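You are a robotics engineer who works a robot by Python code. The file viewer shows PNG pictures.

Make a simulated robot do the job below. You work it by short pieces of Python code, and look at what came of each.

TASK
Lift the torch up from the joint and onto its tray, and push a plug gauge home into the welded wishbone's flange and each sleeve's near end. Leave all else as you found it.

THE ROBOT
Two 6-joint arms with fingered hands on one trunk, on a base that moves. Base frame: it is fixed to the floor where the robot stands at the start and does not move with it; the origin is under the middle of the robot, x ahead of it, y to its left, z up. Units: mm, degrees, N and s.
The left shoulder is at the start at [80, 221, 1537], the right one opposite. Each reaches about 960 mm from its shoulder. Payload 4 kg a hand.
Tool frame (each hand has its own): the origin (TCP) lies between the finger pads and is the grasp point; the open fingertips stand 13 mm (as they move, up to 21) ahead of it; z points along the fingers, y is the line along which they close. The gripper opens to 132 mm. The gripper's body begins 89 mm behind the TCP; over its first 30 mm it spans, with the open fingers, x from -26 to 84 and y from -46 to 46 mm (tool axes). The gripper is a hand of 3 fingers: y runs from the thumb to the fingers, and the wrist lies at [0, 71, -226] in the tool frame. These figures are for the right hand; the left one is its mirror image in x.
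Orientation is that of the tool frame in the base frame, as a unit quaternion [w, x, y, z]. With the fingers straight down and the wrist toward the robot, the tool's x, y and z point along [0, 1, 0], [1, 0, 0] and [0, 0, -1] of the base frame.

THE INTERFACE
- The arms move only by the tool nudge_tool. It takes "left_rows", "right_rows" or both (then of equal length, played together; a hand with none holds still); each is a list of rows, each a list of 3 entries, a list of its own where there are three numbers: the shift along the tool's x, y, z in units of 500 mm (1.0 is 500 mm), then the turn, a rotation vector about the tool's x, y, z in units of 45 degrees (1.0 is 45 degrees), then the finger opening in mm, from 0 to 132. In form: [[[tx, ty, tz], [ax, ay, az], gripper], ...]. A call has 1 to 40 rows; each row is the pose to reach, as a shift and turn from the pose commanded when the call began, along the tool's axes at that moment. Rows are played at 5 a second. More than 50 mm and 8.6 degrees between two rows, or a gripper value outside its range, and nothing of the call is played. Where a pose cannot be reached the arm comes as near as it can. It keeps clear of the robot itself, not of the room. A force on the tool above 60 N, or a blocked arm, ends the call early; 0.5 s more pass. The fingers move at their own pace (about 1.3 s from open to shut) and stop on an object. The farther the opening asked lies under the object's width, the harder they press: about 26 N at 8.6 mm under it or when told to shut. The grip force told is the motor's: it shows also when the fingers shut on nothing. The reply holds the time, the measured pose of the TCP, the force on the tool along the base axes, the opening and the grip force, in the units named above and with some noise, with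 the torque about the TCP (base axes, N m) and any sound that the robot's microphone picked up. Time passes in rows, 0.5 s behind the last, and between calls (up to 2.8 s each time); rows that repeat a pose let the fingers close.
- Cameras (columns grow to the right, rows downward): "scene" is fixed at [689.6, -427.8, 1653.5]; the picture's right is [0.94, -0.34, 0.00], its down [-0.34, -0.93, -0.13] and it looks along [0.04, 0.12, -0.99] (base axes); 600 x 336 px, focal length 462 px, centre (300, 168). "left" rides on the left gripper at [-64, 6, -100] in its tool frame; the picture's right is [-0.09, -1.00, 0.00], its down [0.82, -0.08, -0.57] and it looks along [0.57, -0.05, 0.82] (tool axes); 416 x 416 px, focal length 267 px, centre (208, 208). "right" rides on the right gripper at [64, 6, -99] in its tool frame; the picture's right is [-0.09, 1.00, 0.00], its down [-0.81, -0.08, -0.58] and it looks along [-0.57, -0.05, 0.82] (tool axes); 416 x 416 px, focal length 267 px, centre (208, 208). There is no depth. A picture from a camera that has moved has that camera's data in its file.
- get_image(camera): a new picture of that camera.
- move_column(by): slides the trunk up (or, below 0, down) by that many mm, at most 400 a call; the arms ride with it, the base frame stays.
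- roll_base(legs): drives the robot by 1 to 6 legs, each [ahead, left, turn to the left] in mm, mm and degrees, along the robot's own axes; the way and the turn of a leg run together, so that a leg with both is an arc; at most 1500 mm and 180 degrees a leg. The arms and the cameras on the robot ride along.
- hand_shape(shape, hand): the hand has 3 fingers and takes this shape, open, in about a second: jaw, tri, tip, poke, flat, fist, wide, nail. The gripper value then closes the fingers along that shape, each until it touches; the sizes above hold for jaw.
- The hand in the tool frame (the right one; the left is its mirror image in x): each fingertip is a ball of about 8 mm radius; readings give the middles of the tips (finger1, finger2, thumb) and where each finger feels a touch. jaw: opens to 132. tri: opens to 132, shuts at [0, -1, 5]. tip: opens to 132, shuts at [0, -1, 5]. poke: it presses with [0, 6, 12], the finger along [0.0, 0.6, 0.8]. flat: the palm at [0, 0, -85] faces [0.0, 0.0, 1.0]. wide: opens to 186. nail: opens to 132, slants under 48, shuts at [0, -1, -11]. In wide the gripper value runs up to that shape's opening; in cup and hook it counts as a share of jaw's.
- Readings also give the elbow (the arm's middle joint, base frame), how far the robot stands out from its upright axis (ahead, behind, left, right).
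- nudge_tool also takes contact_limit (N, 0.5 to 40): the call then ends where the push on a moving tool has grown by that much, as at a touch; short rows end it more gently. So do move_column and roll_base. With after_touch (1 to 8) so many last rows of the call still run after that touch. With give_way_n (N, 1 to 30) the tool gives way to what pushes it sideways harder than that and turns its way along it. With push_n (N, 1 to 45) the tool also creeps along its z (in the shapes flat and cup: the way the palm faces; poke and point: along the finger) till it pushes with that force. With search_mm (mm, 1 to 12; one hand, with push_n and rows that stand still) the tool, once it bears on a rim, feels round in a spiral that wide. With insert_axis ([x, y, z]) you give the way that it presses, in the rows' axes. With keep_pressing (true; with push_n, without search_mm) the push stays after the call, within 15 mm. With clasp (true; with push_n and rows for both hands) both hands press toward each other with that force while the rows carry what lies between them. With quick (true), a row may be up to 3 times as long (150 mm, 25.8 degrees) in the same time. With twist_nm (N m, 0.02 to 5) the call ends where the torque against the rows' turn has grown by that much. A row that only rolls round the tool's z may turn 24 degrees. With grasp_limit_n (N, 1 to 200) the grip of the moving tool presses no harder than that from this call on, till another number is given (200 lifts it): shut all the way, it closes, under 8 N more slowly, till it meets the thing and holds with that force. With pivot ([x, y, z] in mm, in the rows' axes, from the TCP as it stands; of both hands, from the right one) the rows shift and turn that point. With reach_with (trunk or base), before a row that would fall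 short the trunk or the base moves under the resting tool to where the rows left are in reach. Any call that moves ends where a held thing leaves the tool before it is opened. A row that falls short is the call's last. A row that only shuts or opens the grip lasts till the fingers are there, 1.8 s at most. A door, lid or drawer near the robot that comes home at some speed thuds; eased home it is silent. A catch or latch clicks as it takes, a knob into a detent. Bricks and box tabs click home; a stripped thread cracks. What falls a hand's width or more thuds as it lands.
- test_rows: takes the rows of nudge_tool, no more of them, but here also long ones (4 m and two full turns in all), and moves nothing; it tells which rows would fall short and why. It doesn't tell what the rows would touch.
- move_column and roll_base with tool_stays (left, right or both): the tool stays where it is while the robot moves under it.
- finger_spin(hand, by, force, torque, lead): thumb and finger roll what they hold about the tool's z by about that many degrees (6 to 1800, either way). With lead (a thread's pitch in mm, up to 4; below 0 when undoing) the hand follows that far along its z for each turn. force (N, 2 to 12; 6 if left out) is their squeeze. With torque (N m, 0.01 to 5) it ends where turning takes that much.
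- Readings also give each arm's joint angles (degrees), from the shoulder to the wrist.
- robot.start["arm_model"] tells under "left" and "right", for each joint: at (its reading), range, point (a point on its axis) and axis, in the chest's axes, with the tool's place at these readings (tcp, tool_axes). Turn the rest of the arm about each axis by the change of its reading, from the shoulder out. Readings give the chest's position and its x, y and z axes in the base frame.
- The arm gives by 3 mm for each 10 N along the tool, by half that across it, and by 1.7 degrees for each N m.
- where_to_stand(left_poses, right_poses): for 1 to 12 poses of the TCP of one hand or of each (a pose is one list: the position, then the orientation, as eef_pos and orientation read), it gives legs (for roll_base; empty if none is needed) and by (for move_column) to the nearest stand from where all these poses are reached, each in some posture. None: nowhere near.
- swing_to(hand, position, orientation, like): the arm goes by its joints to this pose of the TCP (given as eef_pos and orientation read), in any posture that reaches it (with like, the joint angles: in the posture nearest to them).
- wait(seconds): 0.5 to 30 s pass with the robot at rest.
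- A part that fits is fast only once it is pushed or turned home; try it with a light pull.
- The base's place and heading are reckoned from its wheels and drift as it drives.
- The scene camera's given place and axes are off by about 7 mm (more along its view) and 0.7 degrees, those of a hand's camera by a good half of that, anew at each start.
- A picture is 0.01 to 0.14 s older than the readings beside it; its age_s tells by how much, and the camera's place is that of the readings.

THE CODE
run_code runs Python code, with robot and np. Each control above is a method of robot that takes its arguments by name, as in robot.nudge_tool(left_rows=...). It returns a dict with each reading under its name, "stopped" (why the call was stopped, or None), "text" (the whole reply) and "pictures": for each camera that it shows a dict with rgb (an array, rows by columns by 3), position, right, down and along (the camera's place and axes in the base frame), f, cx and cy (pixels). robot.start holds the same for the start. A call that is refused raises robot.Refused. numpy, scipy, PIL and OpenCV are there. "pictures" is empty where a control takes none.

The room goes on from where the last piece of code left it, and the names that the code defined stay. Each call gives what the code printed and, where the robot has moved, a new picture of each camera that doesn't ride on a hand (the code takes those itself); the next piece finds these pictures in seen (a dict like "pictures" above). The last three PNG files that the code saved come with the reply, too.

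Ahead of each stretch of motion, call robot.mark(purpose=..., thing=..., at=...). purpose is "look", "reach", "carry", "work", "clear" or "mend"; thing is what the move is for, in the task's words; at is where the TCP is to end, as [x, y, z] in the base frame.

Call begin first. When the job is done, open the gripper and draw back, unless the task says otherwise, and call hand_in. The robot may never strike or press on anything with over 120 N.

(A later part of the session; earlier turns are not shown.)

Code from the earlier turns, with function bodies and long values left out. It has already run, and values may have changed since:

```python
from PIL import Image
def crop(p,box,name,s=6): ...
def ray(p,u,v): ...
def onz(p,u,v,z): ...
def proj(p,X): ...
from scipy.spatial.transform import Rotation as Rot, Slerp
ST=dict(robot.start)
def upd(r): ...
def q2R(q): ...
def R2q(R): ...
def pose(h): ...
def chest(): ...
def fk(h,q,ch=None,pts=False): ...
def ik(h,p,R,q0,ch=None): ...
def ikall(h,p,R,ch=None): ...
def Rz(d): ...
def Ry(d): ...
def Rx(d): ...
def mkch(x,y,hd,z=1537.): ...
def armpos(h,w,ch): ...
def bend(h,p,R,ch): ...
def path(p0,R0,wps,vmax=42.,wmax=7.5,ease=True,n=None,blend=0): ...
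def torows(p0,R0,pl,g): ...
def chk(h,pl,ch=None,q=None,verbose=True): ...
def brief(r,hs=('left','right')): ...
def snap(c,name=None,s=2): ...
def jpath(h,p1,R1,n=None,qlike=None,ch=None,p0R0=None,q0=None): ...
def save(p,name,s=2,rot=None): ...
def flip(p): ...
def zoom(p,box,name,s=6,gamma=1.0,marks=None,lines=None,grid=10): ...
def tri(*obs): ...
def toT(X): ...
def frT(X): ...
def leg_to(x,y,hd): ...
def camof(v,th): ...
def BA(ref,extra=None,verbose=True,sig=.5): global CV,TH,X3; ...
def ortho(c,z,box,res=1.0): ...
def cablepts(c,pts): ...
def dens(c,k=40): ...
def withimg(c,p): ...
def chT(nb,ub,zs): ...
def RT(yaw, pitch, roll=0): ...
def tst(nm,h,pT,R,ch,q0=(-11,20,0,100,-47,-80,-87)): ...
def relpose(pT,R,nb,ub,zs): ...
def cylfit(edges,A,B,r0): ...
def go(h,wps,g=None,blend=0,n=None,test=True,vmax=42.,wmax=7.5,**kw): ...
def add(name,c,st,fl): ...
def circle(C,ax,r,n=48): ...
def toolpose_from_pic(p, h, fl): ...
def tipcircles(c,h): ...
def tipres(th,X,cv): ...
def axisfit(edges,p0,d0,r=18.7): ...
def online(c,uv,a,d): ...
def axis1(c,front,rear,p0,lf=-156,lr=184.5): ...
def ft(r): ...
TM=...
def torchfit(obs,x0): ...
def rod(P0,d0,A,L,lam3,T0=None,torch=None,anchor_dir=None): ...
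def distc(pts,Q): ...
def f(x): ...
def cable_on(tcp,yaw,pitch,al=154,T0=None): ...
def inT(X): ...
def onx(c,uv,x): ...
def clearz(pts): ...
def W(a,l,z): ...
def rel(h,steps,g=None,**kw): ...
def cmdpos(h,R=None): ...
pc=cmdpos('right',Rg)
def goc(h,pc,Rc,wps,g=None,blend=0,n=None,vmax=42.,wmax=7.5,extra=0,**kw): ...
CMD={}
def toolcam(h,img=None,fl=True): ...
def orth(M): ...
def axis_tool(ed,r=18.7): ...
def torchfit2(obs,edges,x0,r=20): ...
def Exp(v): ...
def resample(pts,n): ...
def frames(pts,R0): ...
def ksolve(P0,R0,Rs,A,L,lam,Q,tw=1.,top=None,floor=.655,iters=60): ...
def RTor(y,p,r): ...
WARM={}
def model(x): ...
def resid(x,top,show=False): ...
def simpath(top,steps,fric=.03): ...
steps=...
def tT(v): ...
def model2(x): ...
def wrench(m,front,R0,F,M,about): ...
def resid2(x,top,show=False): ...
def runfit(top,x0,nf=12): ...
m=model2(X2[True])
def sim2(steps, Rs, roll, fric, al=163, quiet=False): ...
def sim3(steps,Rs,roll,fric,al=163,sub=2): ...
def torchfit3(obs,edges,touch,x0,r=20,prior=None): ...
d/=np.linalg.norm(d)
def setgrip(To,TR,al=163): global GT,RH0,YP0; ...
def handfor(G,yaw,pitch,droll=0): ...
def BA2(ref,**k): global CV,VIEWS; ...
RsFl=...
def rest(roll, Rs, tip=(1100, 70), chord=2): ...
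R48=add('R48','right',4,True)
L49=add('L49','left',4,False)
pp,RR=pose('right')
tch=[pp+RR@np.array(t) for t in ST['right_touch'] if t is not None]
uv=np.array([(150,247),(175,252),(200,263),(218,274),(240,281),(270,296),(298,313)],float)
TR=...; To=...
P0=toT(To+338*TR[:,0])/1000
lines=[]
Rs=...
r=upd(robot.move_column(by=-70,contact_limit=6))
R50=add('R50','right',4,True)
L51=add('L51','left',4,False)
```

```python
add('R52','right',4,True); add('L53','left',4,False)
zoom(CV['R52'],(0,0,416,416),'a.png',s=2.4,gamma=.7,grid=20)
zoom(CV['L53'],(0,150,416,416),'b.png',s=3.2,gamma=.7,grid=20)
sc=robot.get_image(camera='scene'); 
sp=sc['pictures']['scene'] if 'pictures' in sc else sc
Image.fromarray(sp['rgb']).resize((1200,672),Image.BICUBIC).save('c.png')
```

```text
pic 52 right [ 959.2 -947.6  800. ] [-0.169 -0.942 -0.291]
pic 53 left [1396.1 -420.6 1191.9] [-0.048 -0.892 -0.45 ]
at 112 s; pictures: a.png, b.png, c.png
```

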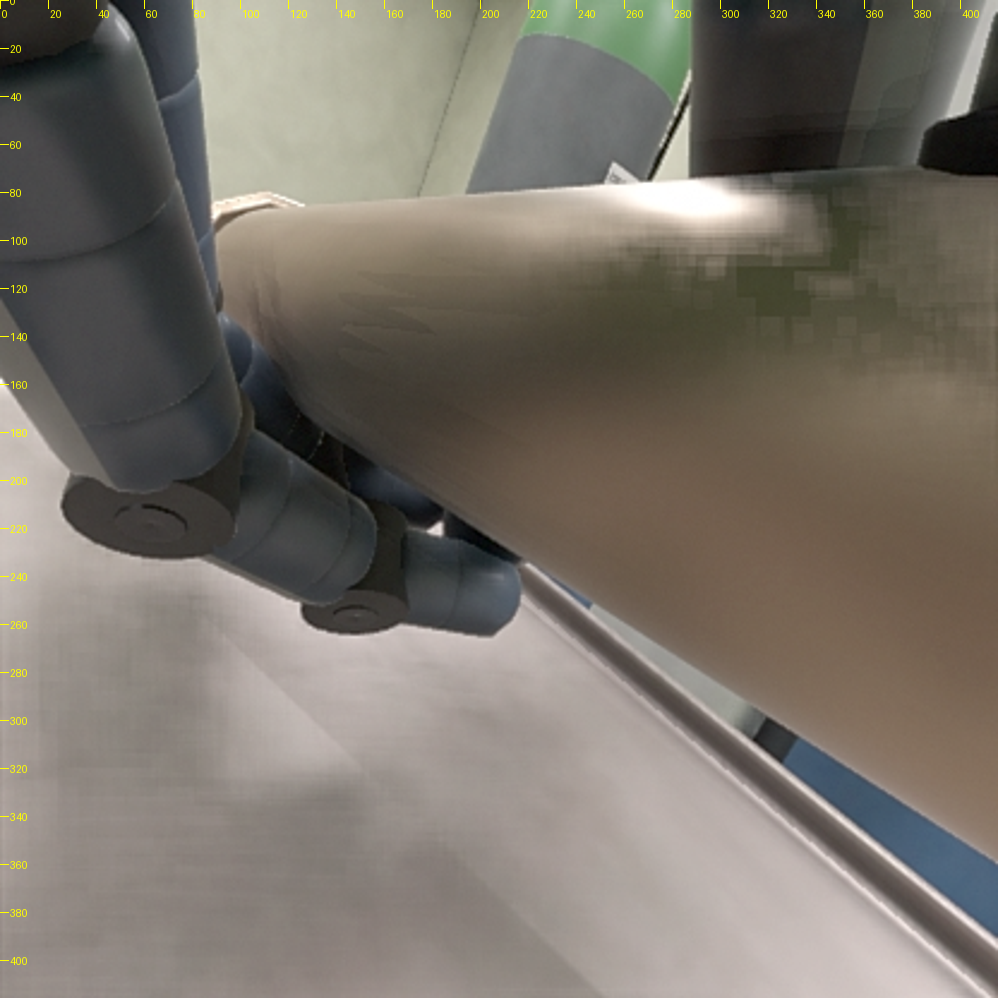

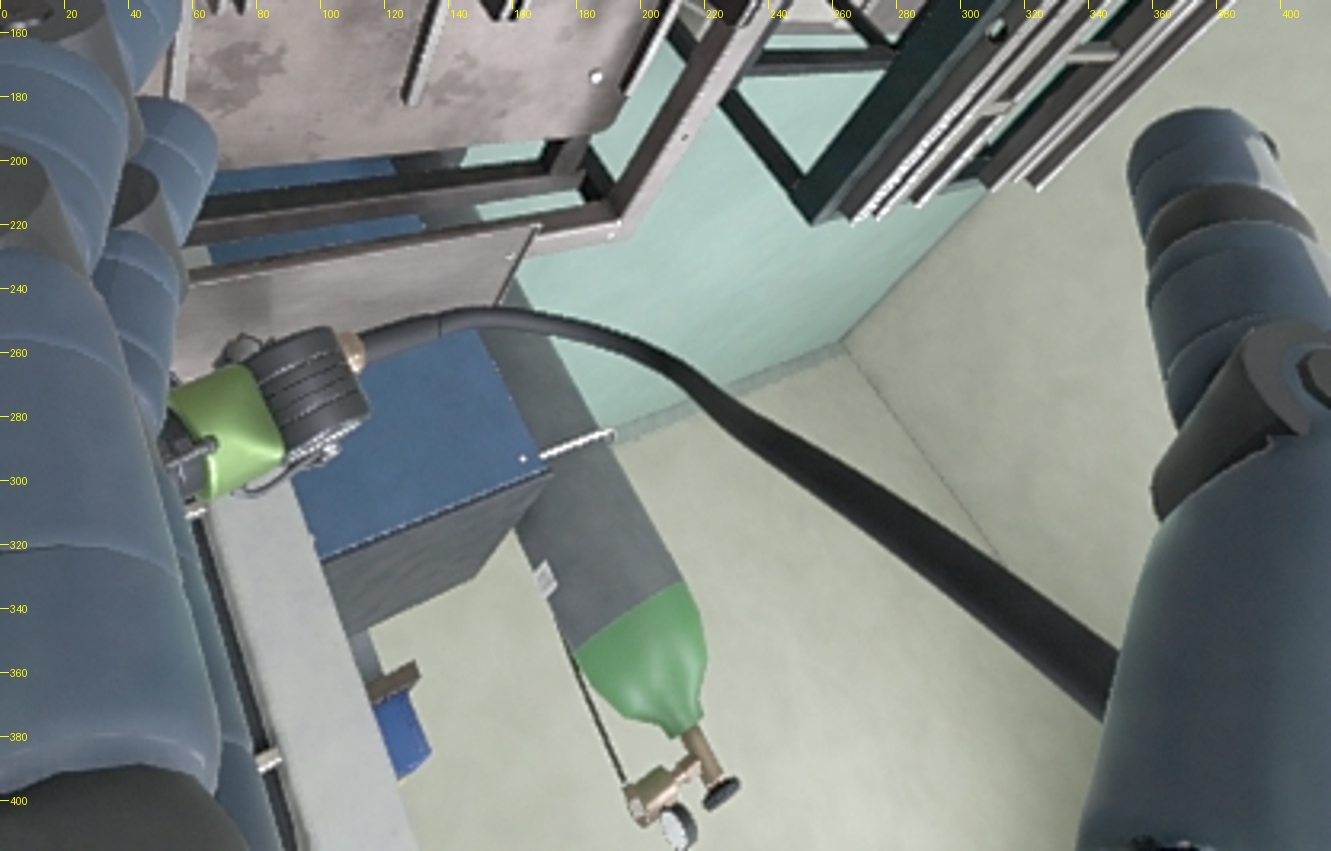

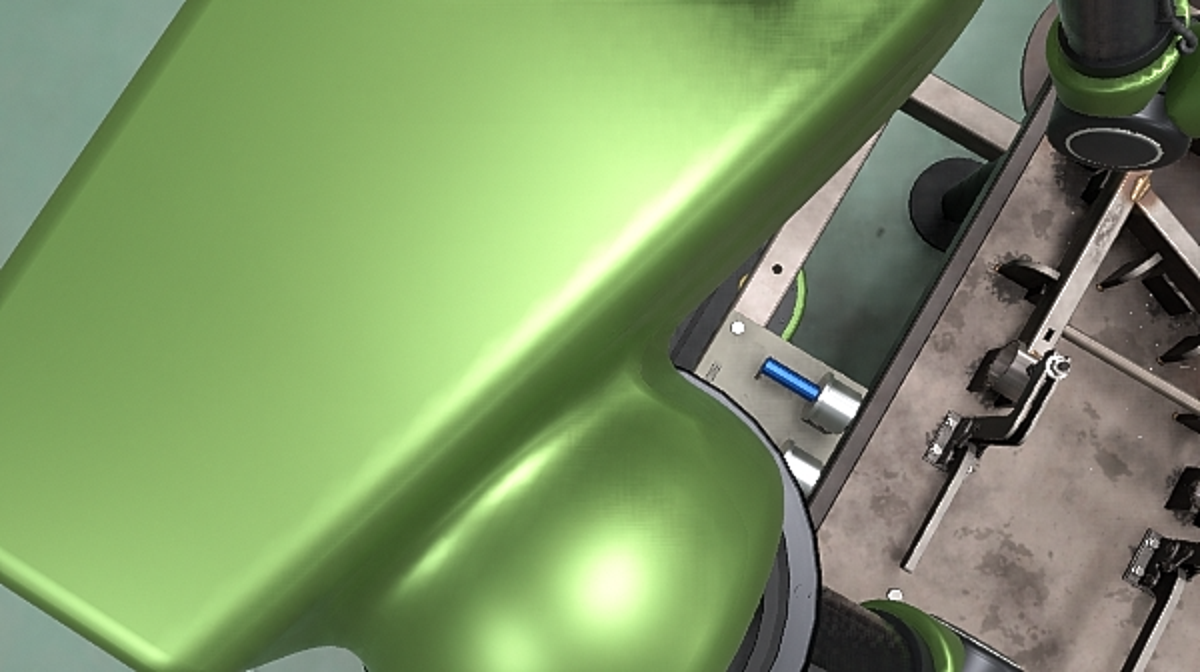

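```python
R52=CV['R52'];L53=CV['L53']
obs=[('relief',L53,np.array([137.5,251.5])),('collar',L53,np.array([113,258.5]))]
edges=[(R52,130,85),(R52,370,71),(R52,150,185),(R52,412,357)]
To,TR=torchfit3(obs,edges,[],np.array([1300,100,830,-11,10,-80.]))
for k,v in TM.items(): print(k,toT(To+TR@np.array(v)).round(1), proj(R52,To+TR@np.array(v)).round())
zoom(L53,(40,210,200,320),'b.png',s=8,gamma=.7,grid=10,lines=[[frT([1062,-7,730]),frT([1727,-7,730]),frT([1727,160,730]),frT([1062,160,730])],[To,To+338*TR[:,0]]])
zoom(R52,(0,0,416,416),'a.png',s=2.4,gamma=.7,grid=20,lines=[[frT([x,-7,730]) for x in (1300,1400,1500,1600,1727)],[frT([x,-7,723]) for x in (1300,1400,1500,1600,1727)]],marks=[To+TR@np.array(v) for v in TM.values()])
```

```text
front [1294.7   97.8  811.8] yaw,pitch(rear down +),roll [ -8.1   8.6 -80. ] [ 0.6 -0.3 -0.3  1.   0.2 -0.2 -0.6  0.2  0. ]
front [1294.7   97.8  811.8] [4152. 1218.]
relief [1625.6   50.8  761.5] [ 71. 113.]
collar [1526.7   64.8  776.6] [ 99. 120.]
tip [1105.6  138.9  759.5] [ -71. -102.]
bend [1211.9  110.2  820.5] [-285.   -2.]
screwF [1311.4  114.   813. ] [4537.  882.]
screw [1477.7   91.7  788. ] [ 88. 108.]
trig [1359.7   84.3  825.8] [395.  68.]
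at 112 s; pictures: b.png, a.png
```

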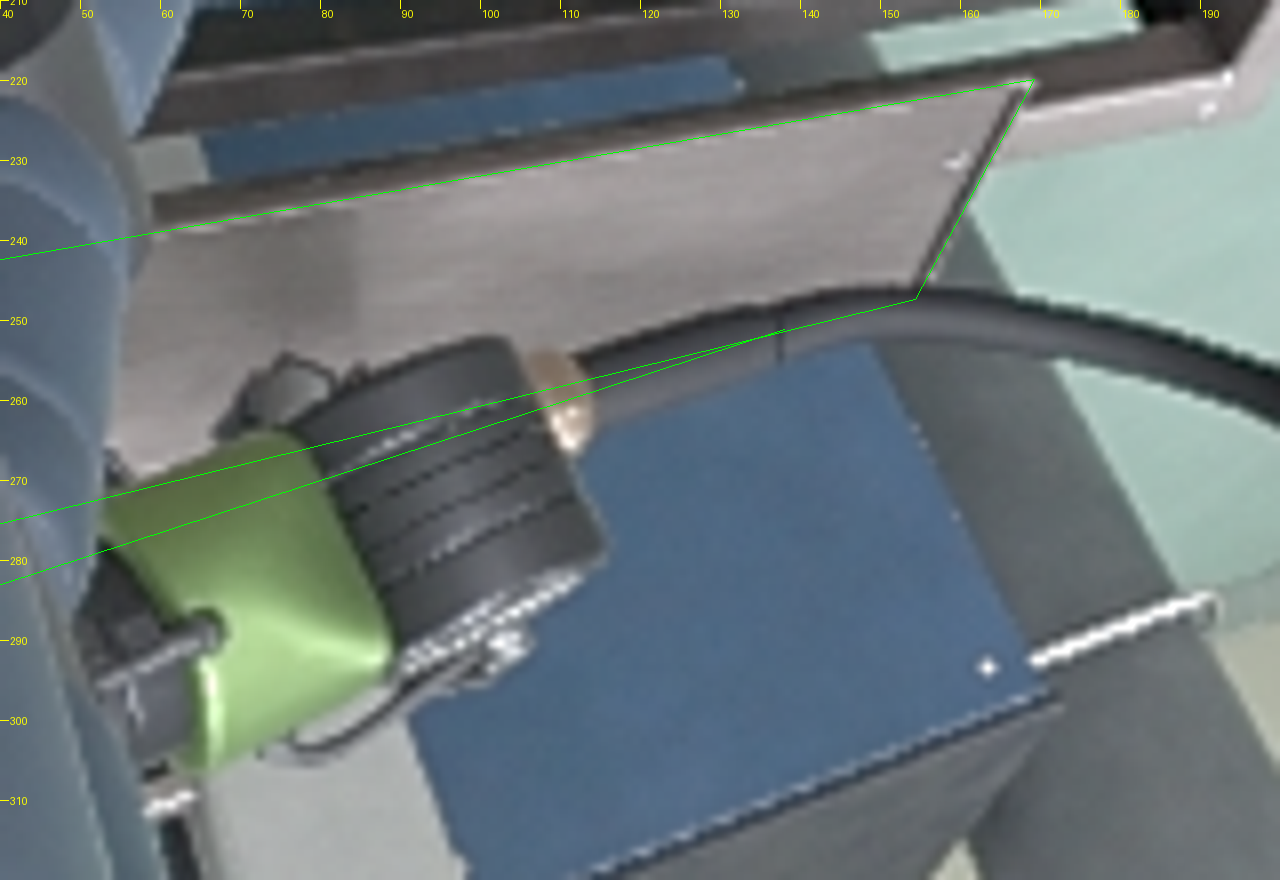

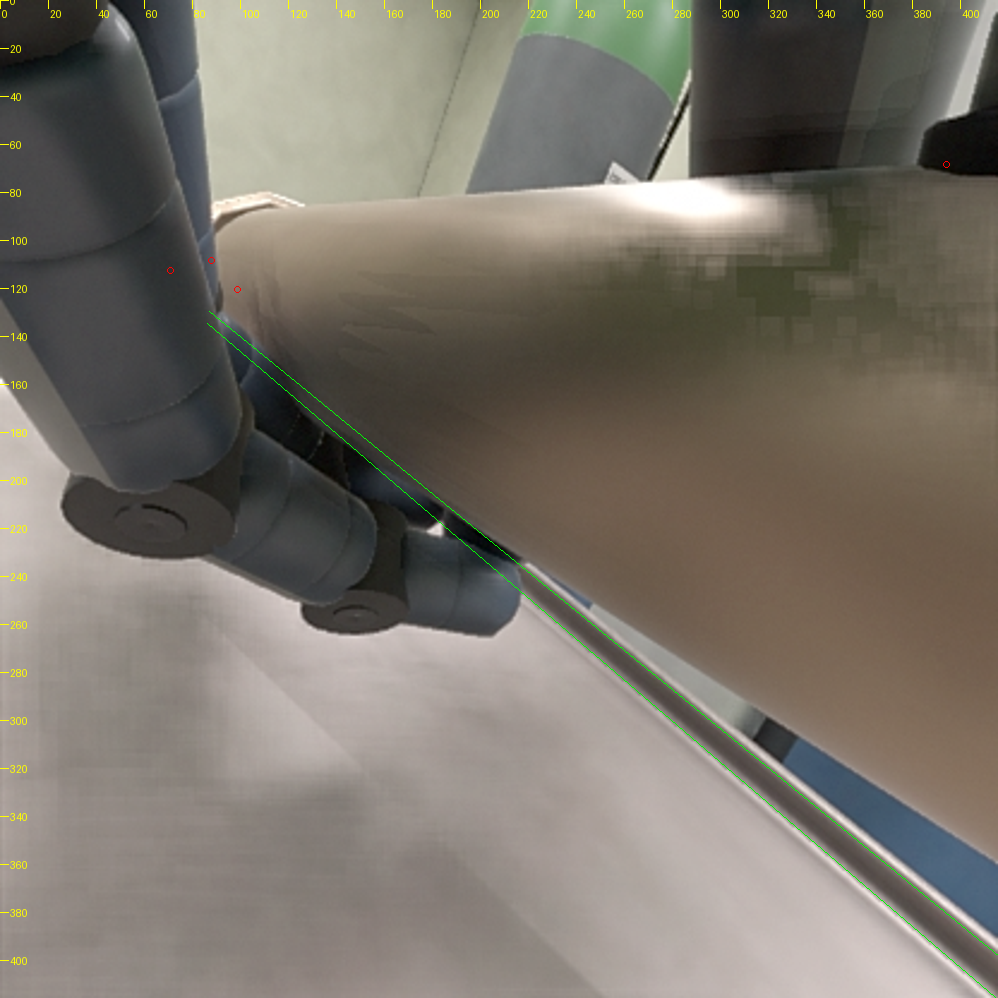

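```python
print({k:(np.round(v,3) if np.ndim(v)<2 else 'mat') for k,v in m.items()})
print(type(WARM), list(WARM.keys()) if hasattr(WARM,'keys') else len(WARM))
pp,RR=pose('right'); 
loc=lambda X:(RR.T@(X-pp)).round(1)
for al in (60,80,100,120,140,160): print(al,toT(To+al*TR[:,0]).round(),loc(To+al*TR[:,0]))
Rs=RsFl.copy()
front=toT(To)
for roll in (-50,-66,-80,-95,-110,-125,-140,-160):
    R0=RTor(-8.1,8.6,roll)
    pts,F,M,Rs,E=ksolve((front+338*R0[:,0])/1000,R0,Rs,m['A'],m['L'],m['lam'],m['Q'],m['tw'],m['top'])
    Fp,Tp=wrench(m,front,R0,F,M,front+115*R0[:,0]); Tl=RTor(-8.1,8.6,0).T@Tp
    uv=proj(L53,np.array([frT(p*1000) for p in pts[:7]])) if False else np.array([proj(L53,frT(p*1000)) for p in pts[:7]])
    print(roll,'F',Fp.round(1),'T',Tl.round(2),uv.round().tolist())
r=robot.wait(seconds=0.5) if False else None
print(ST['right_force'],ST['right_ft_torque'],ST['text'][-900:])
```

```text
{'lam': np.float64(0.024), 'tw': np.float64(0.98), 'w': np.float64(4.915), 'A': array([1.415, 0.742, 2.   ]), 'L': np.float64(1.714), 'W': np.float64(11.596), 'xc': np.float64(115.406), 'yc': np.float64(18.474), 'roll': np.float64(64.084), 'Q': 'mat', 'top': 'mat'}
<class 'dict'> [('A', False), ('B', False), ('C', False), ('D', False), ('A', True), ('B', True), ('C', True), ('D', True), ('m2', 'A', True), ('m2', 'S1', True), ('m2', 'B', True), ('m2', 'C', True), ('m2', 'D', True), ('m2', 'E', True), ('now', 50), ('now', 35), ('now', 20), ('now', 5), ('now', -10), ('now', -25), ('now', 15), ('now', 0), ('now', -15), ('now', -30), ('now', -45), ('now', -60), ('now', -100), ('now', -115), ('now', -130), ('now', -145), ('now', -160)]
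60 [1353.   89.  803.] [ 34.6 -29.7 -62.7]
80 [1373.   87.  800.] [ 19.7 -19.6 -54. ]
100 [1393.   84.  797.] [  4.9  -9.4 -45.3]
120 [1412.   81.  794.] [-10.    0.7 -36.6]
140 [1432.   78.  791.] [-24.9  10.9 -27.9]
160 [1451.   76.  788.] [-39.7  21.  -19.2]
-50 F [ -0.6   1.7 -13.7] T [-0.44  0.62  0.46] [[138.0, 251.0], [156.0, 248.0], [174.0, 254.0], [190.0, 267.0], [203.0, 281.0], [209.0, 292.0], [212.0, 299.0]]
-66 F [ -0.5   1.3 -13.9] T [-0.35  0.74  0.41] [[138.0, 251.0], [156.0, 247.0], [176.0, 250.0], [194.0, 259.0], [210.0, 268.0], [218.0, 277.0], [222.0, 284.0]]
-80 F [ -0.5   1.2 -13.9] T [-0.29  0.78  0.38] [[138.0, 251.0], [156.0, 246.0], [177.0, 246.0], [196.0, 251.0], [214.0, 256.0], [223.0, 263.0], [228.0, 268.0]]
-95 F [ -0.6   1.1 -13.7] T [-0.2   0.77  0.39] [[138.0, 251.0], [156.0, 245.0], [177.0, 242.0], [197.0, 243.0], [215.0, 244.0], [225.0, 248.0], [231.0, 253.0]]
-110 F [ -0.6   1.1 -13.5] T [-0.09  0.71  0.41] [[138.0, 251.0], [156.0, 244.0], [177.0, 238.0], [196.0, 236.0], [213.0, 234.0], [224.0, 236.0], [230.0, 241.0]]
-125 F [ -0.7   1.2 -13.1] T [0.03 0.63 0.45] [[138.0, 251.0], [156.0, 243.0], [176.0, 235.0], [194.0, 229.0], [211.0, 225.0], [221.0, 227.0], [227.0, 231.0]]
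-140 F [ -0.7   1.4 -12.7] T [0.17 0.53 0.51] [[138.0, 251.0], [156.0, 242.0], [175.0, 232.0], [192.0, 224.0], [207.0, 218.0], [217.0, 219.0], [223.0, 224.0]]
-160 F [ -0.8   1.6 -12.1] T [0.37 0.38 0.6 ] [[138.0, 251.0], [156.0, 241.0], [173.0, 229.0], [188.0, 219.0], [202.0, 211.0], [211.0, 212.0], [217.0, 218.0]]
[0.5, 0.5, -8.2] [0.23, 0.6, 0.3] ft_shape: jaw
left_fingertips: [[-11.5, 73.6, 5.3], [12.5, 73.7, 4.6], [-0.4, -75.1, 3.8]]
left_joint angles: [12.9, 27.1, 0.0, 141.9, 4.4, -93.5, -163.4]
left_elbow: [1188.4, -305.5, 947.2]
right_eef_pos: [938.2, -1057.9, 761.9]
right_orientation: [0.067, 0.605, 0.711, -0.352]
right_force: [0.5, 0.5, -8.2]
right_ft_torque: [0.23, 0.6, 0.3]
right_width: 8.1
right_grip_force: 26.1
right_shape: jaw
right_fingertips: [[11.8, 1.4, 1.0], [-12.1, 10.7, 2.1], [-0.4, -3.3, -0.6]]
right_touch: [-, [-14.9, 29.9, -19.1], [6.5, -29.6, -58.4]]
right_joint angles: [-1.1, 40.4, 0.0, 39.1, -70.5, -97.6, -43.0]
right_elbow: [861.7, -672.7, 1004.1]
trunk travel left (down, up): [-517.0, 323.0]
robot x, y, heading: [804.3, -259.2, -51.0]
stands out: [740.0, 290.0, 386.0, 424.0]
chest position: [809.4, -266.5, 1264.6]
chest axes: [[0.6334, -0.7738, -0.0048], [0.7738, 0.6334, 0.0006], [0.0026, -0.0041, 1.0]]
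at 112 s; pictures: none, as the robot has not moved
```

```python
pc,Rc=CMD['right']
d=frT([0,28,0])
robot.mark(purpose='carry',thing='torch',at=(pc+d).tolist())
dl=Rc.T@d
steps=[dl*s for s in (.25,.6,.9,1,1,1,1,1)]
r=rel('right',steps,g=[0,0,0,14,19,24,29,34])
CMD['right']=(pc+d,Rc)
ft(r)
add('R54','right',4,True); add('L55','left',4,False)
zoom(CV['R54'],(0,0,416,416),'a.png',s=2.4,gamma=.7,grid=20)
zoom(CV['L55'],(0,150,416,416),'b.png',s=3.2,gamma=.7,grid=20)
```

```text
Traceback (most recent call last):
  File "code97", line 1, in <module>
    pc,Rc=CMD['right']
    ^^^^^
TypeError: cannot unpack non-iterable NoneType object
at 112 s; pictures: none, as the robot has not moved
```

```python
pc,Rc=pose('right')
print(toT(cmdpos('right')).round(1),toT(pc).round(1))
d=frT([0,28,0])
robot.mark(purpose='carry',thing='torch',at=(pc+d).tolist())
dl=Rc.T@d
steps=[dl*s for s in (.25,.6,.9,1,1,1,1,1)]
r=rel('right',steps,g=[0,0,0,14,19,24,29,34])
ft(r)
add('R54','right',4,True); add('L55','left',4,False)
zoom(CV['R54'],(0,0,416,416),'a.png',s=2.4,gamma=.7,grid=20)
zoom(CV['L55'],(0,150,416,416),'b.png',s=3.2,gamma=.7,grid=20)
```

```text
[1412.3   61.5  764.6] [1412.7   60.9  761.9]
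t 114.7 stopped: None
right [958.7, -1041.5, 763.2] [0.067, 0.606, 0.71, -0.352] F [-0.9, 1.5, -6.4] T [0.14, 0.47, 0.02] w 35.8 10.2 q [-3.7, 40.8, 0.0, 38.5, -69.9, -100.1, -41.9]
base [804.3, -259.2, -51.0] chest [809.2, -266.1, 1264.6]
  > right_touch: [-, [-16.2, 39.2, -5.4], -]
  > right joints allow a turn about the tool's z of: [230.0, -110.0]
TCP in table frame [1412.9   87.1  763.2] tips [[12.3, 21.6, 4.6], [-12.3, 35.4, 6.0], [0.5, -22.9, 3.8]]
T-frame F [-1.732  0.248 -6.4  ] T [-0.276  0.405  0.02 ] | tool F [4.791 1.889 4.183] T [ 0.336  0.127 -0.334]
pic 54 right [ 980.2 -931.   799.9] [-0.171 -0.943 -0.287]
pic 55 left [1396.1 -420.3 1191.7] [-0.048 -0.892 -0.45 ]
at 115 s; pictures: scene, a.png, b.png
```

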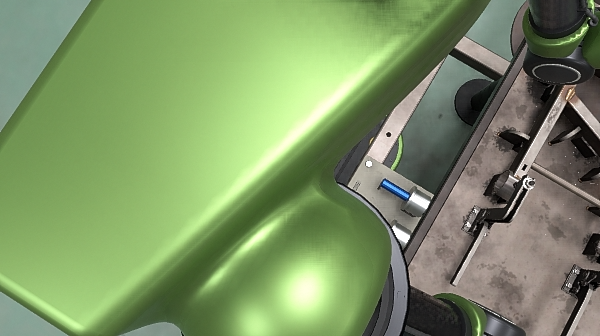

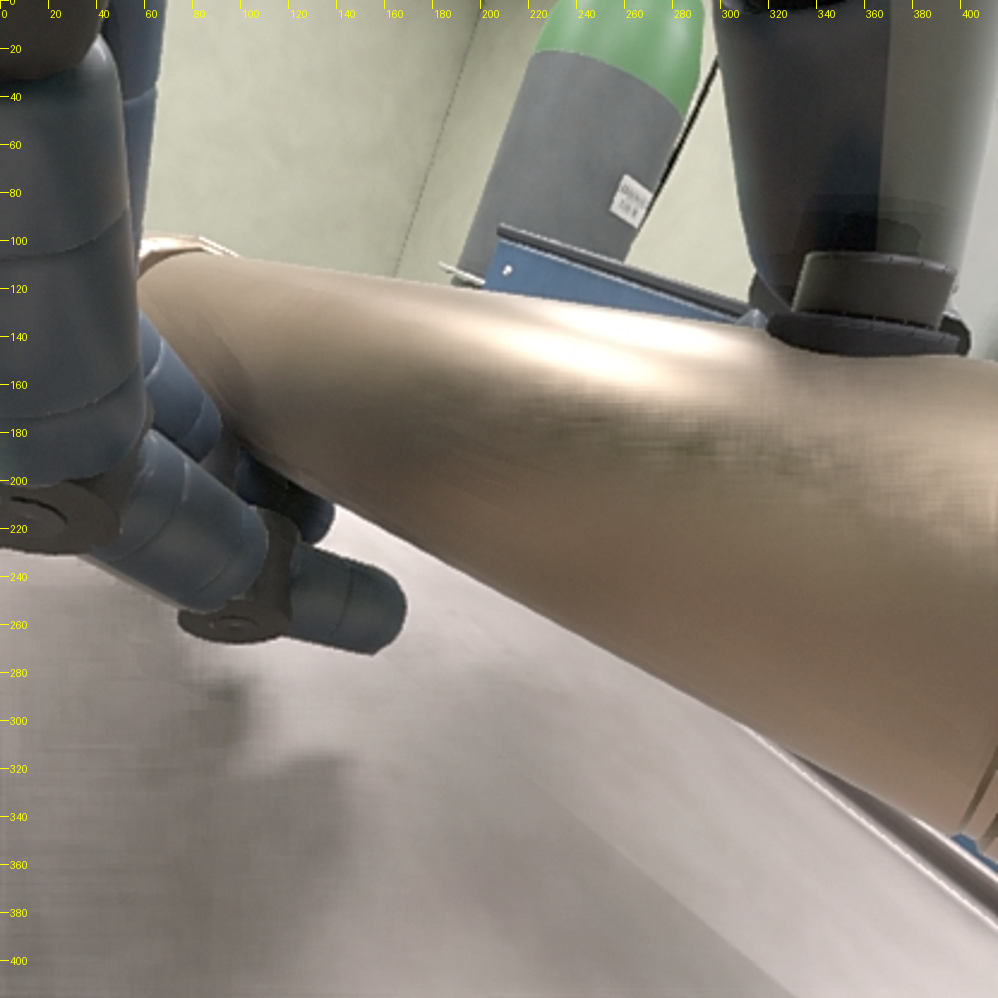

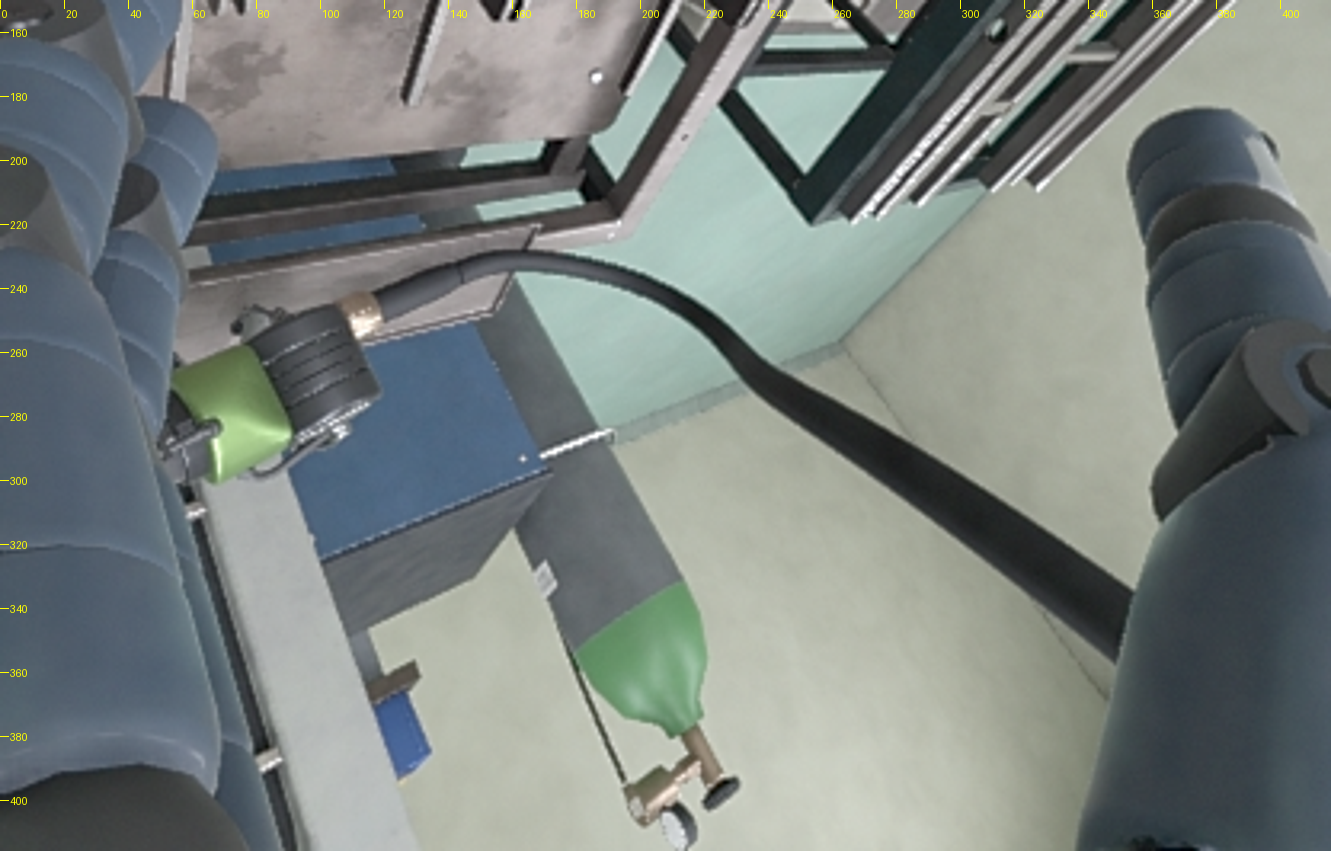

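```python
R54=CV['R54'];L55=CV['L55']
obs=[('relief',L55,np.array([144.5,234.8])),('collar',L55,np.array([118,246.])),('trig',R54,np.array([366,125.]))]
edges=[(R54,120,110),(R54,300,134),(R54,410,149),(R54,150,215),(R54,300,298)]
To,TR=torchfit3(obs,edges,[],np.array([1305,100,810,-3,10,-85.]))
for k,v in TM.items(): print(k,toT(To+TR@np.array(v)).round(1), proj(R54,To+TR@np.array(v)).round())
pp,RR=pose('right')
for al in (60,80,100,120,140,160): print(al,toT(To+al*TR[:,0]).round(),(RR.T@(To+al*TR[:,0]-pp)).round(1))
zoom(L55,(40,200,200,310),'b.png',s=8,gamma=.7,grid=10,lines=[[frT([1062,-7,730]),frT([1727,-7,730]),frT([1727,160,730]),frT([1062,160,730])],[To,To+338*TR[:,0]]])
front=toT(To); yaw=float(np.degrees(np.arctan2(*toT(TR[:,0])[1::-1]))); pit=float(-np.degrees(np.arcsin(TR[2,0])))
Rs=RsFl.copy()
for roll in (-50,-66,-80,-95,-110,-125,-140):
    R0=RTor(yaw,pit,roll)
    pts,F,M,Rs,E=ksolve((front+338*R0[:,0])/1000,R0,Rs,m['A'],m['L'],m['lam'],m['Q'],m['tw'],m['top'])
    Fp,Tp=wrench(m,front,R0,F,M,front+115*R0[:,0]); Tl=RTor(yaw,pit,0).T@Tp
    uv=np.array([proj(L55,frT(p*1000)) for p in pts[:7]])
    print(roll,'F',Fp.round(1),'T',Tl.round(2),uv.round().tolist())
```

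```text
front [1296.8   93.6  803.5] yaw,pitch(rear down +),roll [  6.1   9.4 -92.1] [-0.7 -0.4 -2.   0.5 -0.2  0.1 -1.8 -0.3  0.1 -0.3  0.3 -0.1]
front [1296.8   93.6  803.5] [902. 416.]
relief [1628.3  129.   748.2] [  2. 110.]
collar [1529.3  118.4  764.7] [ 50. 127.]
tip [1104.3   70.   753. ] [-714. -531.]
bend [1213.8   84.6  813.4] [-1945.  -615.]
screwF [1308.4  113.6  800.6] [843. 431.]
screw [1474.6  132.7  772.7] [ 51. 134.]
trig [1362.9  101.5  816.8] [366. 125.]
60 [1356.  100.  794.] [ 33.5 -35.7 -44.5]
80 [1375.  102.  790.] [ 20.3 -21.8 -38.6]
100 [1395.  104.  787.] [  7.1  -8.  -32.7]
120 [1415.  106.  784.] [ -6.1   5.9 -26.8]
140 [1434.  108.  781.] [-19.3  19.7 -21. ]
160 [1454.  110.  777.] [-32.5  33.5 -15.1]
-50 F [ -0.4   1.1 -14.3] T [-0.34  0.95  0.3 ] [[144.0, 234.0], [163.0, 227.0], [183.0, 230.0], [201.0, 241.0], [217.0, 253.0], [225.0, 266.0], [228.0, 275.0]]
-66 F [ -0.3   0.7 -14.5] T [-0.29  1.08  0.22] [[144.0, 234.0], [163.0, 226.0], [184.0, 225.0], [204.0, 231.0], [223.0, 239.0], [234.0, 248.0], [239.0, 255.0]]
-80 F [ -0.3   0.6 -14.5] T [-0.25  1.1   0.18] [[144.0, 234.0], [163.0, 226.0], [184.0, 222.0], [205.0, 223.0], [225.0, 225.0], [237.0, 230.0], [244.0, 236.0]]
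-95 F [ -0.3   0.6 -14.3] T [-0.18  1.06  0.17] [[144.0, 234.0], [163.0, 225.0], [184.0, 218.0], [205.0, 215.0], [224.0, 212.0], [237.0, 215.0], [244.0, 219.0]]
-110 F [ -0.4   0.6 -14. ] T [-0.09  0.97  0.18] [[144.0, 234.0], [163.0, 224.0], [183.0, 215.0], [203.0, 208.0], [221.0, 202.0], [233.0, 202.0], [241.0, 206.0]]
-125 F [ -0.4   0.7 -13.7] T [0.02 0.87 0.2 ] [[144.0, 234.0], [162.0, 223.0], [182.0, 212.0], [200.0, 202.0], [216.0, 194.0], [228.0, 192.0], [236.0, 196.0]]
-140 F [ -0.4   0.8 -13.3] T [0.15 0.75 0.25] [[144.0, 234.0], [162.0, 223.0], [180.0, 209.0], [196.0, 197.0], [211.0, 187.0], [222.0, 185.0], [230.0, 189.0]]
at 115 s; pictures: b.png
```

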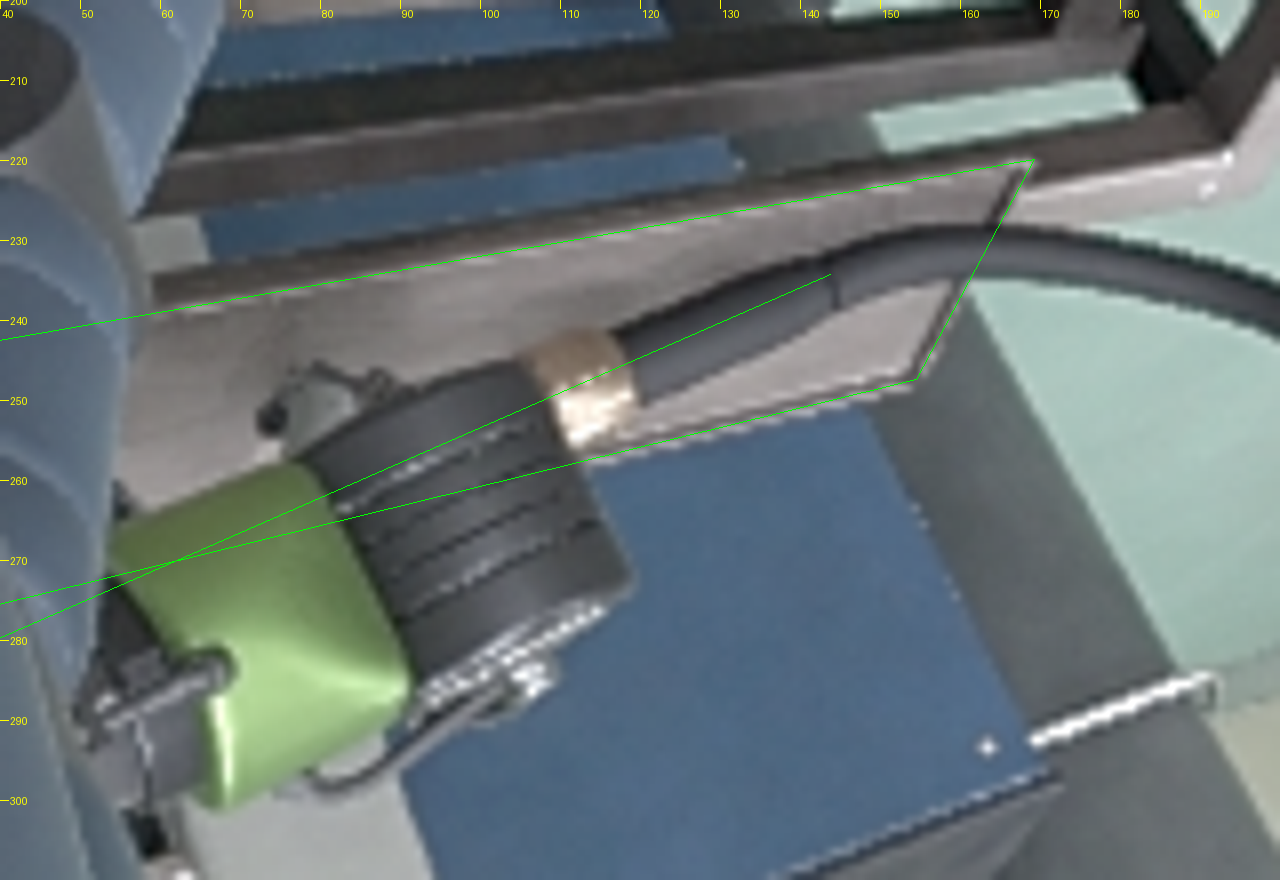

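```python
pc,Rc=pose('right')
p1=pc+frT([0,-5,0]); R1=Rz(-5)@Rc
robot.mark(purpose='carry',thing='torch',at=p1.tolist())
rv=Rot.from_matrix(Rc.T@R1).as_rotvec(degrees=True); dl=Rc.T@(p1-pc)
ss=(.3,.7,1,1,1,1,1,1,1,1)
steps=[np.r_[dl*s,rv*s] for s in ss]
r=rel('right',steps,g=[34,34,40,46,52,57,62,67,72,76])
ft(r)
add('R56','right',4,True); add('L57','left',4,False)
zoom(CV['R56'],(0,0,416,416),'a.png',s=2.4,gamma=.7,grid=20)
zoom(CV['L57'],(0,150,416,416),'b.png',s=3.2,gamma=.7,grid=20)
```

```text
t 123.9 stopped: None
right [959.9, -1044.1, 766.9] [0.058, 0.637, 0.684, -0.351] F [3.2, 1.1, -1.1] T [0.03, -0.03, 0.16] w 76.4 0.2 q [-3.3, 48.1, 0.0, 25.3, -66.8, -101.6, -34.2]
base [804.3, -259.2, -51.0] chest [808.8, -264.9, 1264.9]
  > right_touch: [-, [-14.1, 44.6, 8.8], -]
  > right joints allow a turn about the tool's z of: [10.0, -120.0]
TCP in table frame [1415.7   86.4  766.9] tips [[12.3, 45.8, 5.0], [-13.0, 47.8, 4.7], [0.3, -47.2, 4.1]]
T-frame F [ 1.165  3.177 -1.1  ] T [0.042 0.004 0.16 ] | tool F [ 0.911  3.302 -0.965] T [-0.115 -0.036 -0.114]
pic 56 right [ 989.9 -936.5  803.5] [-0.246 -0.925 -0.289]
pic 57 left [1396.  -419.5 1190.6] [-0.049 -0.892 -0.449]
at 124 s; pictures: scene, a.png, b.png
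```

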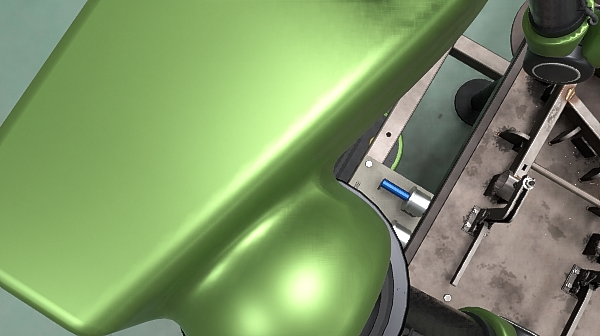

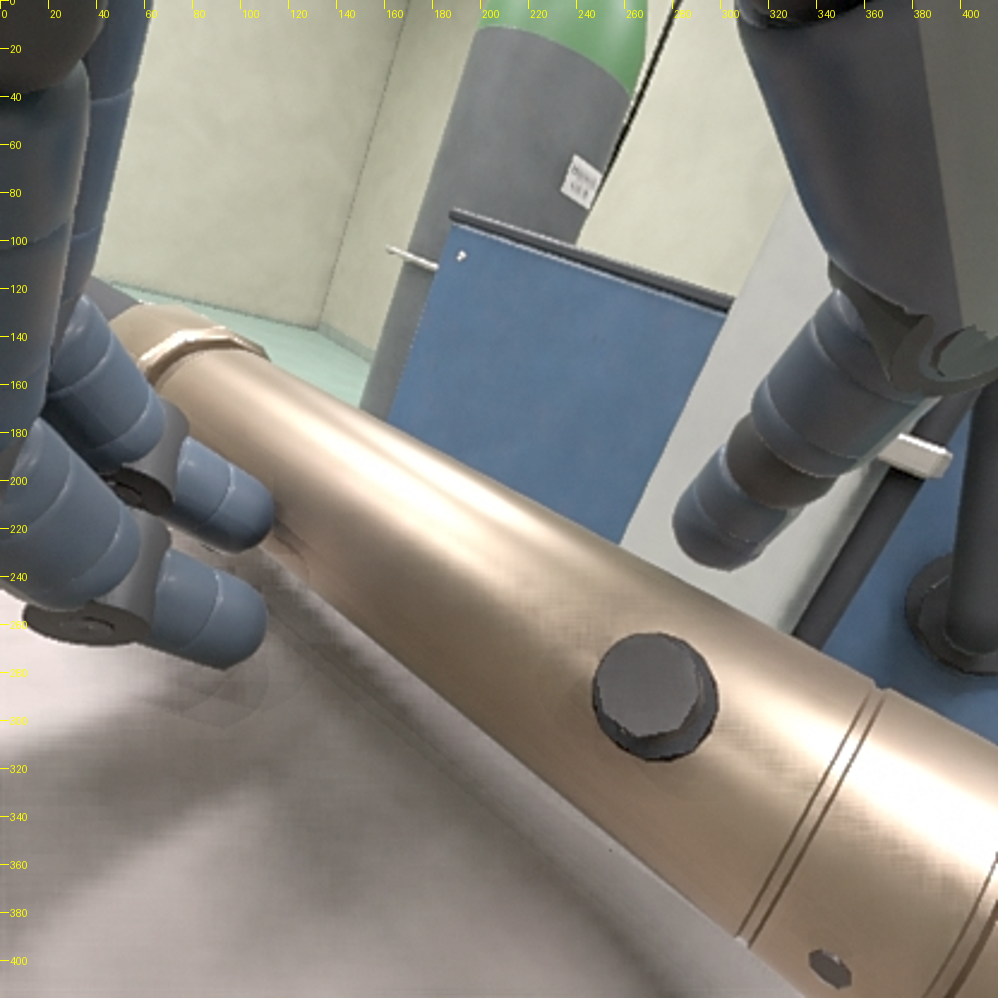

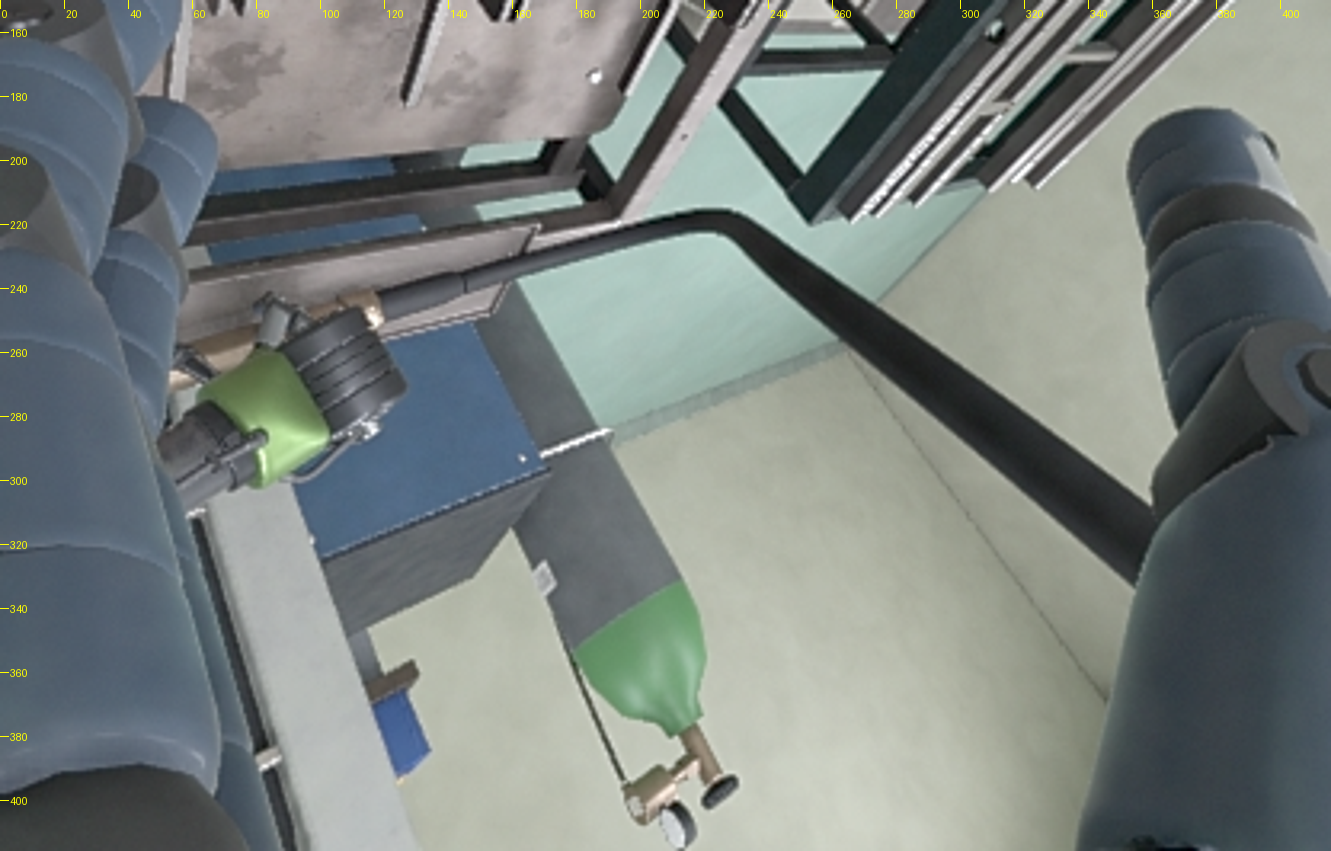

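```python
R56=CV['R56'];L57=CV['L57']
obs=[('relief',L57,np.array([145.5,238.3])),('collar',L57,np.array([118.5,245.5])),('trig',R56,np.array([272,289.])),('screwF',R56,np.array([346,403.]))]
edges=[(R56,150,170),(R56,260,226),(R56,360,284),(R56,150,255),(R56,300,384)]
To,TR=torchfit3(obs,edges,[],np.array([1305,100,780,0,5,-135.]))
for k,v in TM.items(): print(k,toT(To+TR@np.array(v)).round(1), proj(R56,To+TR@np.array(v)).round())
pp,RR=pose('right')
for al in (60,80,100,120,140,160): print(al,toT(To+al*TR[:,0]).round(),(RR.T@(To+al*TR[:,0]-pp)).round(1))
for t in ST['right_fingertips']: print(toT(pp+RR@np.array(t)).round(1))
zoom(L57,(40,200,200,310),'b.png',s=8,gamma=.7,grid=10,lines=[[frT([1062,-7,730]),frT([1727,-7,730]),frT([1727,160,730]),frT([1062,160,730])],[To,To+338*TR[:,0]]])
print(ST['text'])
```

```text
front [1321.3   38.8  738.7] yaw,pitch(rear down +),roll [  13.3   -3.8 -148.8] [ 4.9  0.1  1.9  1.5 -1.2 -0.2  2.2 -0.2 -0.2  4.   4.8  0.8  3.3 -0.1]
front [1321.3   38.8  738.7] [403. 386.]
relief [1649.5  116.2  761. ] [-12.  95.]
collar [1551.4   93.   754.4] [ 59. 145.]
tip [1162.3  -70.6  684.3] [735. 634.]
bend [1240.6   16.2  731. ] [674. 577.]
screwF [1333.7   51.6  723.6] [348. 403.]
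screw [1498.3   91.1  733.7] [ 88. 204.]
trig [1377.4   73.1  755.3] [271. 289.]
60 [1380.   53.  743.] [ 27.2 -35.3  32.5]
80 [1399.   57.  744.] [ 13.5 -20.7  32.5]
100 [1418.   62.  745.] [-0.2 -6.2 32.4]
120 [1438.   66.  747.] [-13.9   8.4  32.4]
140 [1457.   71.  748.] [-27.6  23.   32.3]
160 [1477.   75.  749.] [-41.2  37.6  32.3]
[1435.7  118.7  738.1]
[1456.1  110.6  750.8]
[1387.    52.3  782.9]
t: 123.9
left_eef_pos: [1393.2, -523.5, 1134.3]
left_orientation: [0.003, -0.454, 0.829, -0.326]
left_force: [-0.6, 0.8, 1.2]
left_mean force: [-0.1, 0.07, -0.04]
left_ft_torque: [0.03, 0.02, 0.0]
left_width: 131.9
left_grip_force: 0.1
left_shape: jaw
left_fingertips: [[-11.5, 73.6, 5.3], [12.5, 73.7, 4.6], [-0.4, -75.1, 3.8]]
left_joint angles: [12.9, 27.0, 0.0, 141.7, 4.4, -93.3, -163.4]
left_elbow: [1188.4, -305.5, 947.2]
right_eef_pos: [959.9, -1044.1, 766.9]
right_orientation: [0.058, 0.637, 0.684, -0.351]
right_force: [3.2, 1.1, -1.1]
right_mean force: [1.41, 1.77, -4.44]
right_ft_torque: [0.03, -0.03, 0.16]
right_width: 76.4
right_grip_force: 0.2
right_shape: jaw
right_fingertips: [[12.3, 45.8, 5.0], [-13.0, 47.8, 4.7], [0.3, -47.2, 4.1]]
right_touch: [-, [-14.1, 44.6, 8.8], -]
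right_joint angles: [-3.3, 48.1, 0.0, 25.3, -66.8, -101.6, -34.2]
right_elbow: [891.1, -688.2, 1042.8]
right joints allow a turn about the tool's z of: [10.0, -120.0]
trunk travel left (down, up): [-517.0, 323.0]
robot x, y, heading: [804.3, -259.2, -51.0]
stands out: [760.0, 290.0, 388.0, 424.0]
chest position: [808.8, -264.9, 1264.9]
chest axes: [[0.6335, -0.7737, -0.0035], [0.7737, 0.6336, -0.0007], [0.0028, -0.0022, 1.0]]
at 124 s; pictures: b.png
```

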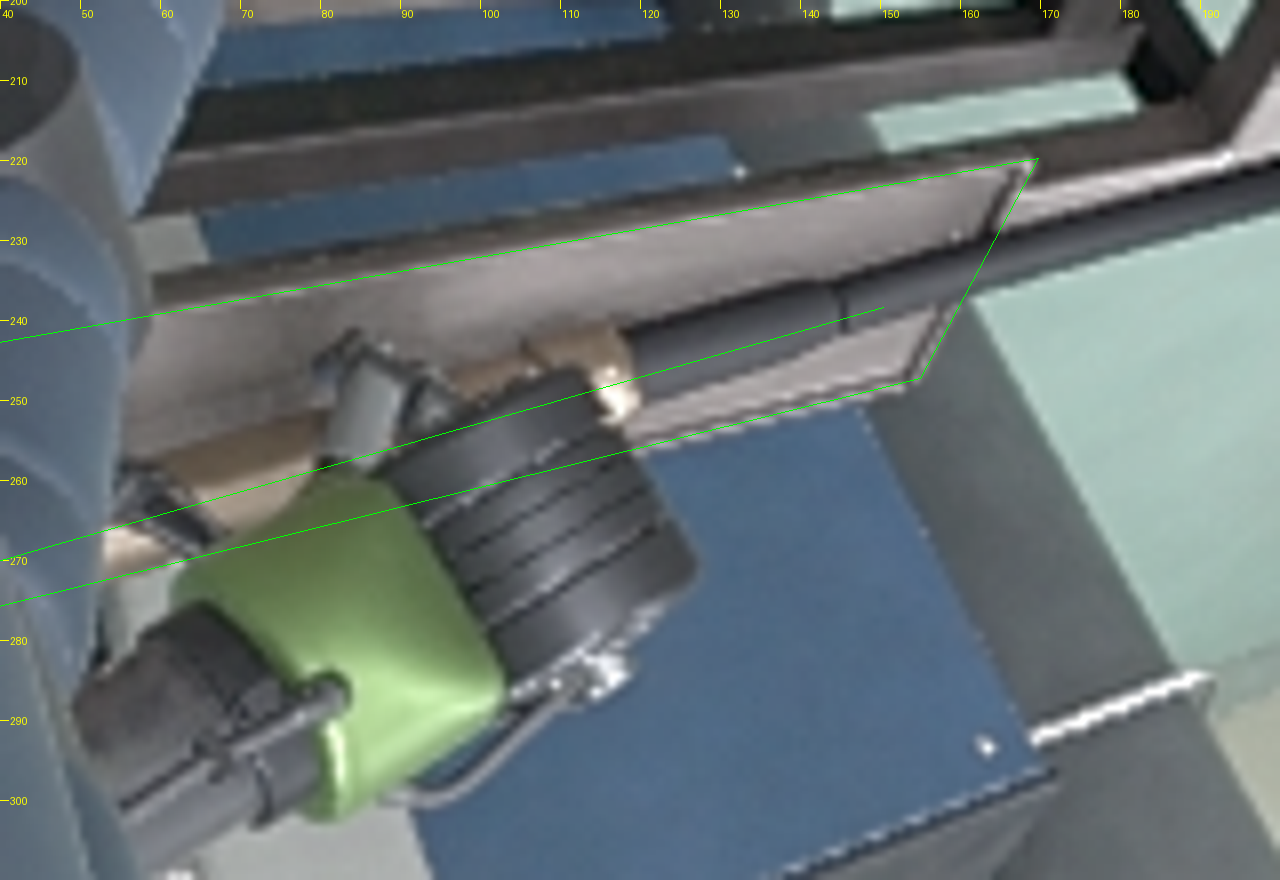

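```python
obs=[('relief',L57,np.array([145.5,238.3])),('collar',L57,np.array([118.5,245.5])),('trig',R56,np.array([272,289.]))]
edges=[(R56,150,170),(R56,260,226),(R56,360,284),(R56,150,255),(R56,300,384),(R56,230,322),(R56,410,307)]
for touch in ([],):
  To,TR=torchfit3(obs,edges,touch,np.array([1305,100,780,0,5,-135.]))
  for k,v in TM.items(): print(k,toT(To+TR@np.array(v)).round(1), proj(R56,To+TR@np.array(v)).round())
for t in ST['right_fingertips']:
    X=pp+RR@np.array(t); v=X-To; print('tip dist',np.linalg.norm(v-(v@TR[:,0])*TR[:,0]).round(1),'along',(v@TR[:,0]).round())
L=[[To+TR@np.array([a,20*np.cos(t),20*np.sin(t)]) for t in np.linspace(0,6.3,30)] for a in (0,25,50,100,150,200,237)]
zoom(R56,(0,0,416,416),'a.png',s=2.4,gamma=.7,grid=20,lines=L,marks=[To+TR@np.array(v) for v in TM.values()])
```

```text
front [1308.9   69.   758.5] yaw,pitch(rear down +),roll [   5.1    2.2 -152.2] [ 0.5 -0.2 -0.9  1.3 -0.1 -0.  -0.3  0.5 -0.5 -1.1  0.9 -0.2  0.3 -0.2]
front [1308.9   69.   758.5] [485. 431.]
relief [1645.3   99.2  745.6] [ 11. 120.]
collar [1544.8   90.2  749.5] [ 66. 155.]
tip [1131.8  -19.4  727.3] [1450. 1073.]
bend [1225.6   58.   759.8] [1273.  948.]
screwF [1321.5   78.9  741.4] [399. 451.]
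screw [1490.2   94.7  733.8] [ 88. 210.]
trig [1370.7   95.9  767.2] [272. 289.]
tip dist 41.2 along 131.0
tip dist 28.3 along 150.0
tip dist 36.1 along 75.0
at 124 s; pictures: a.png
```

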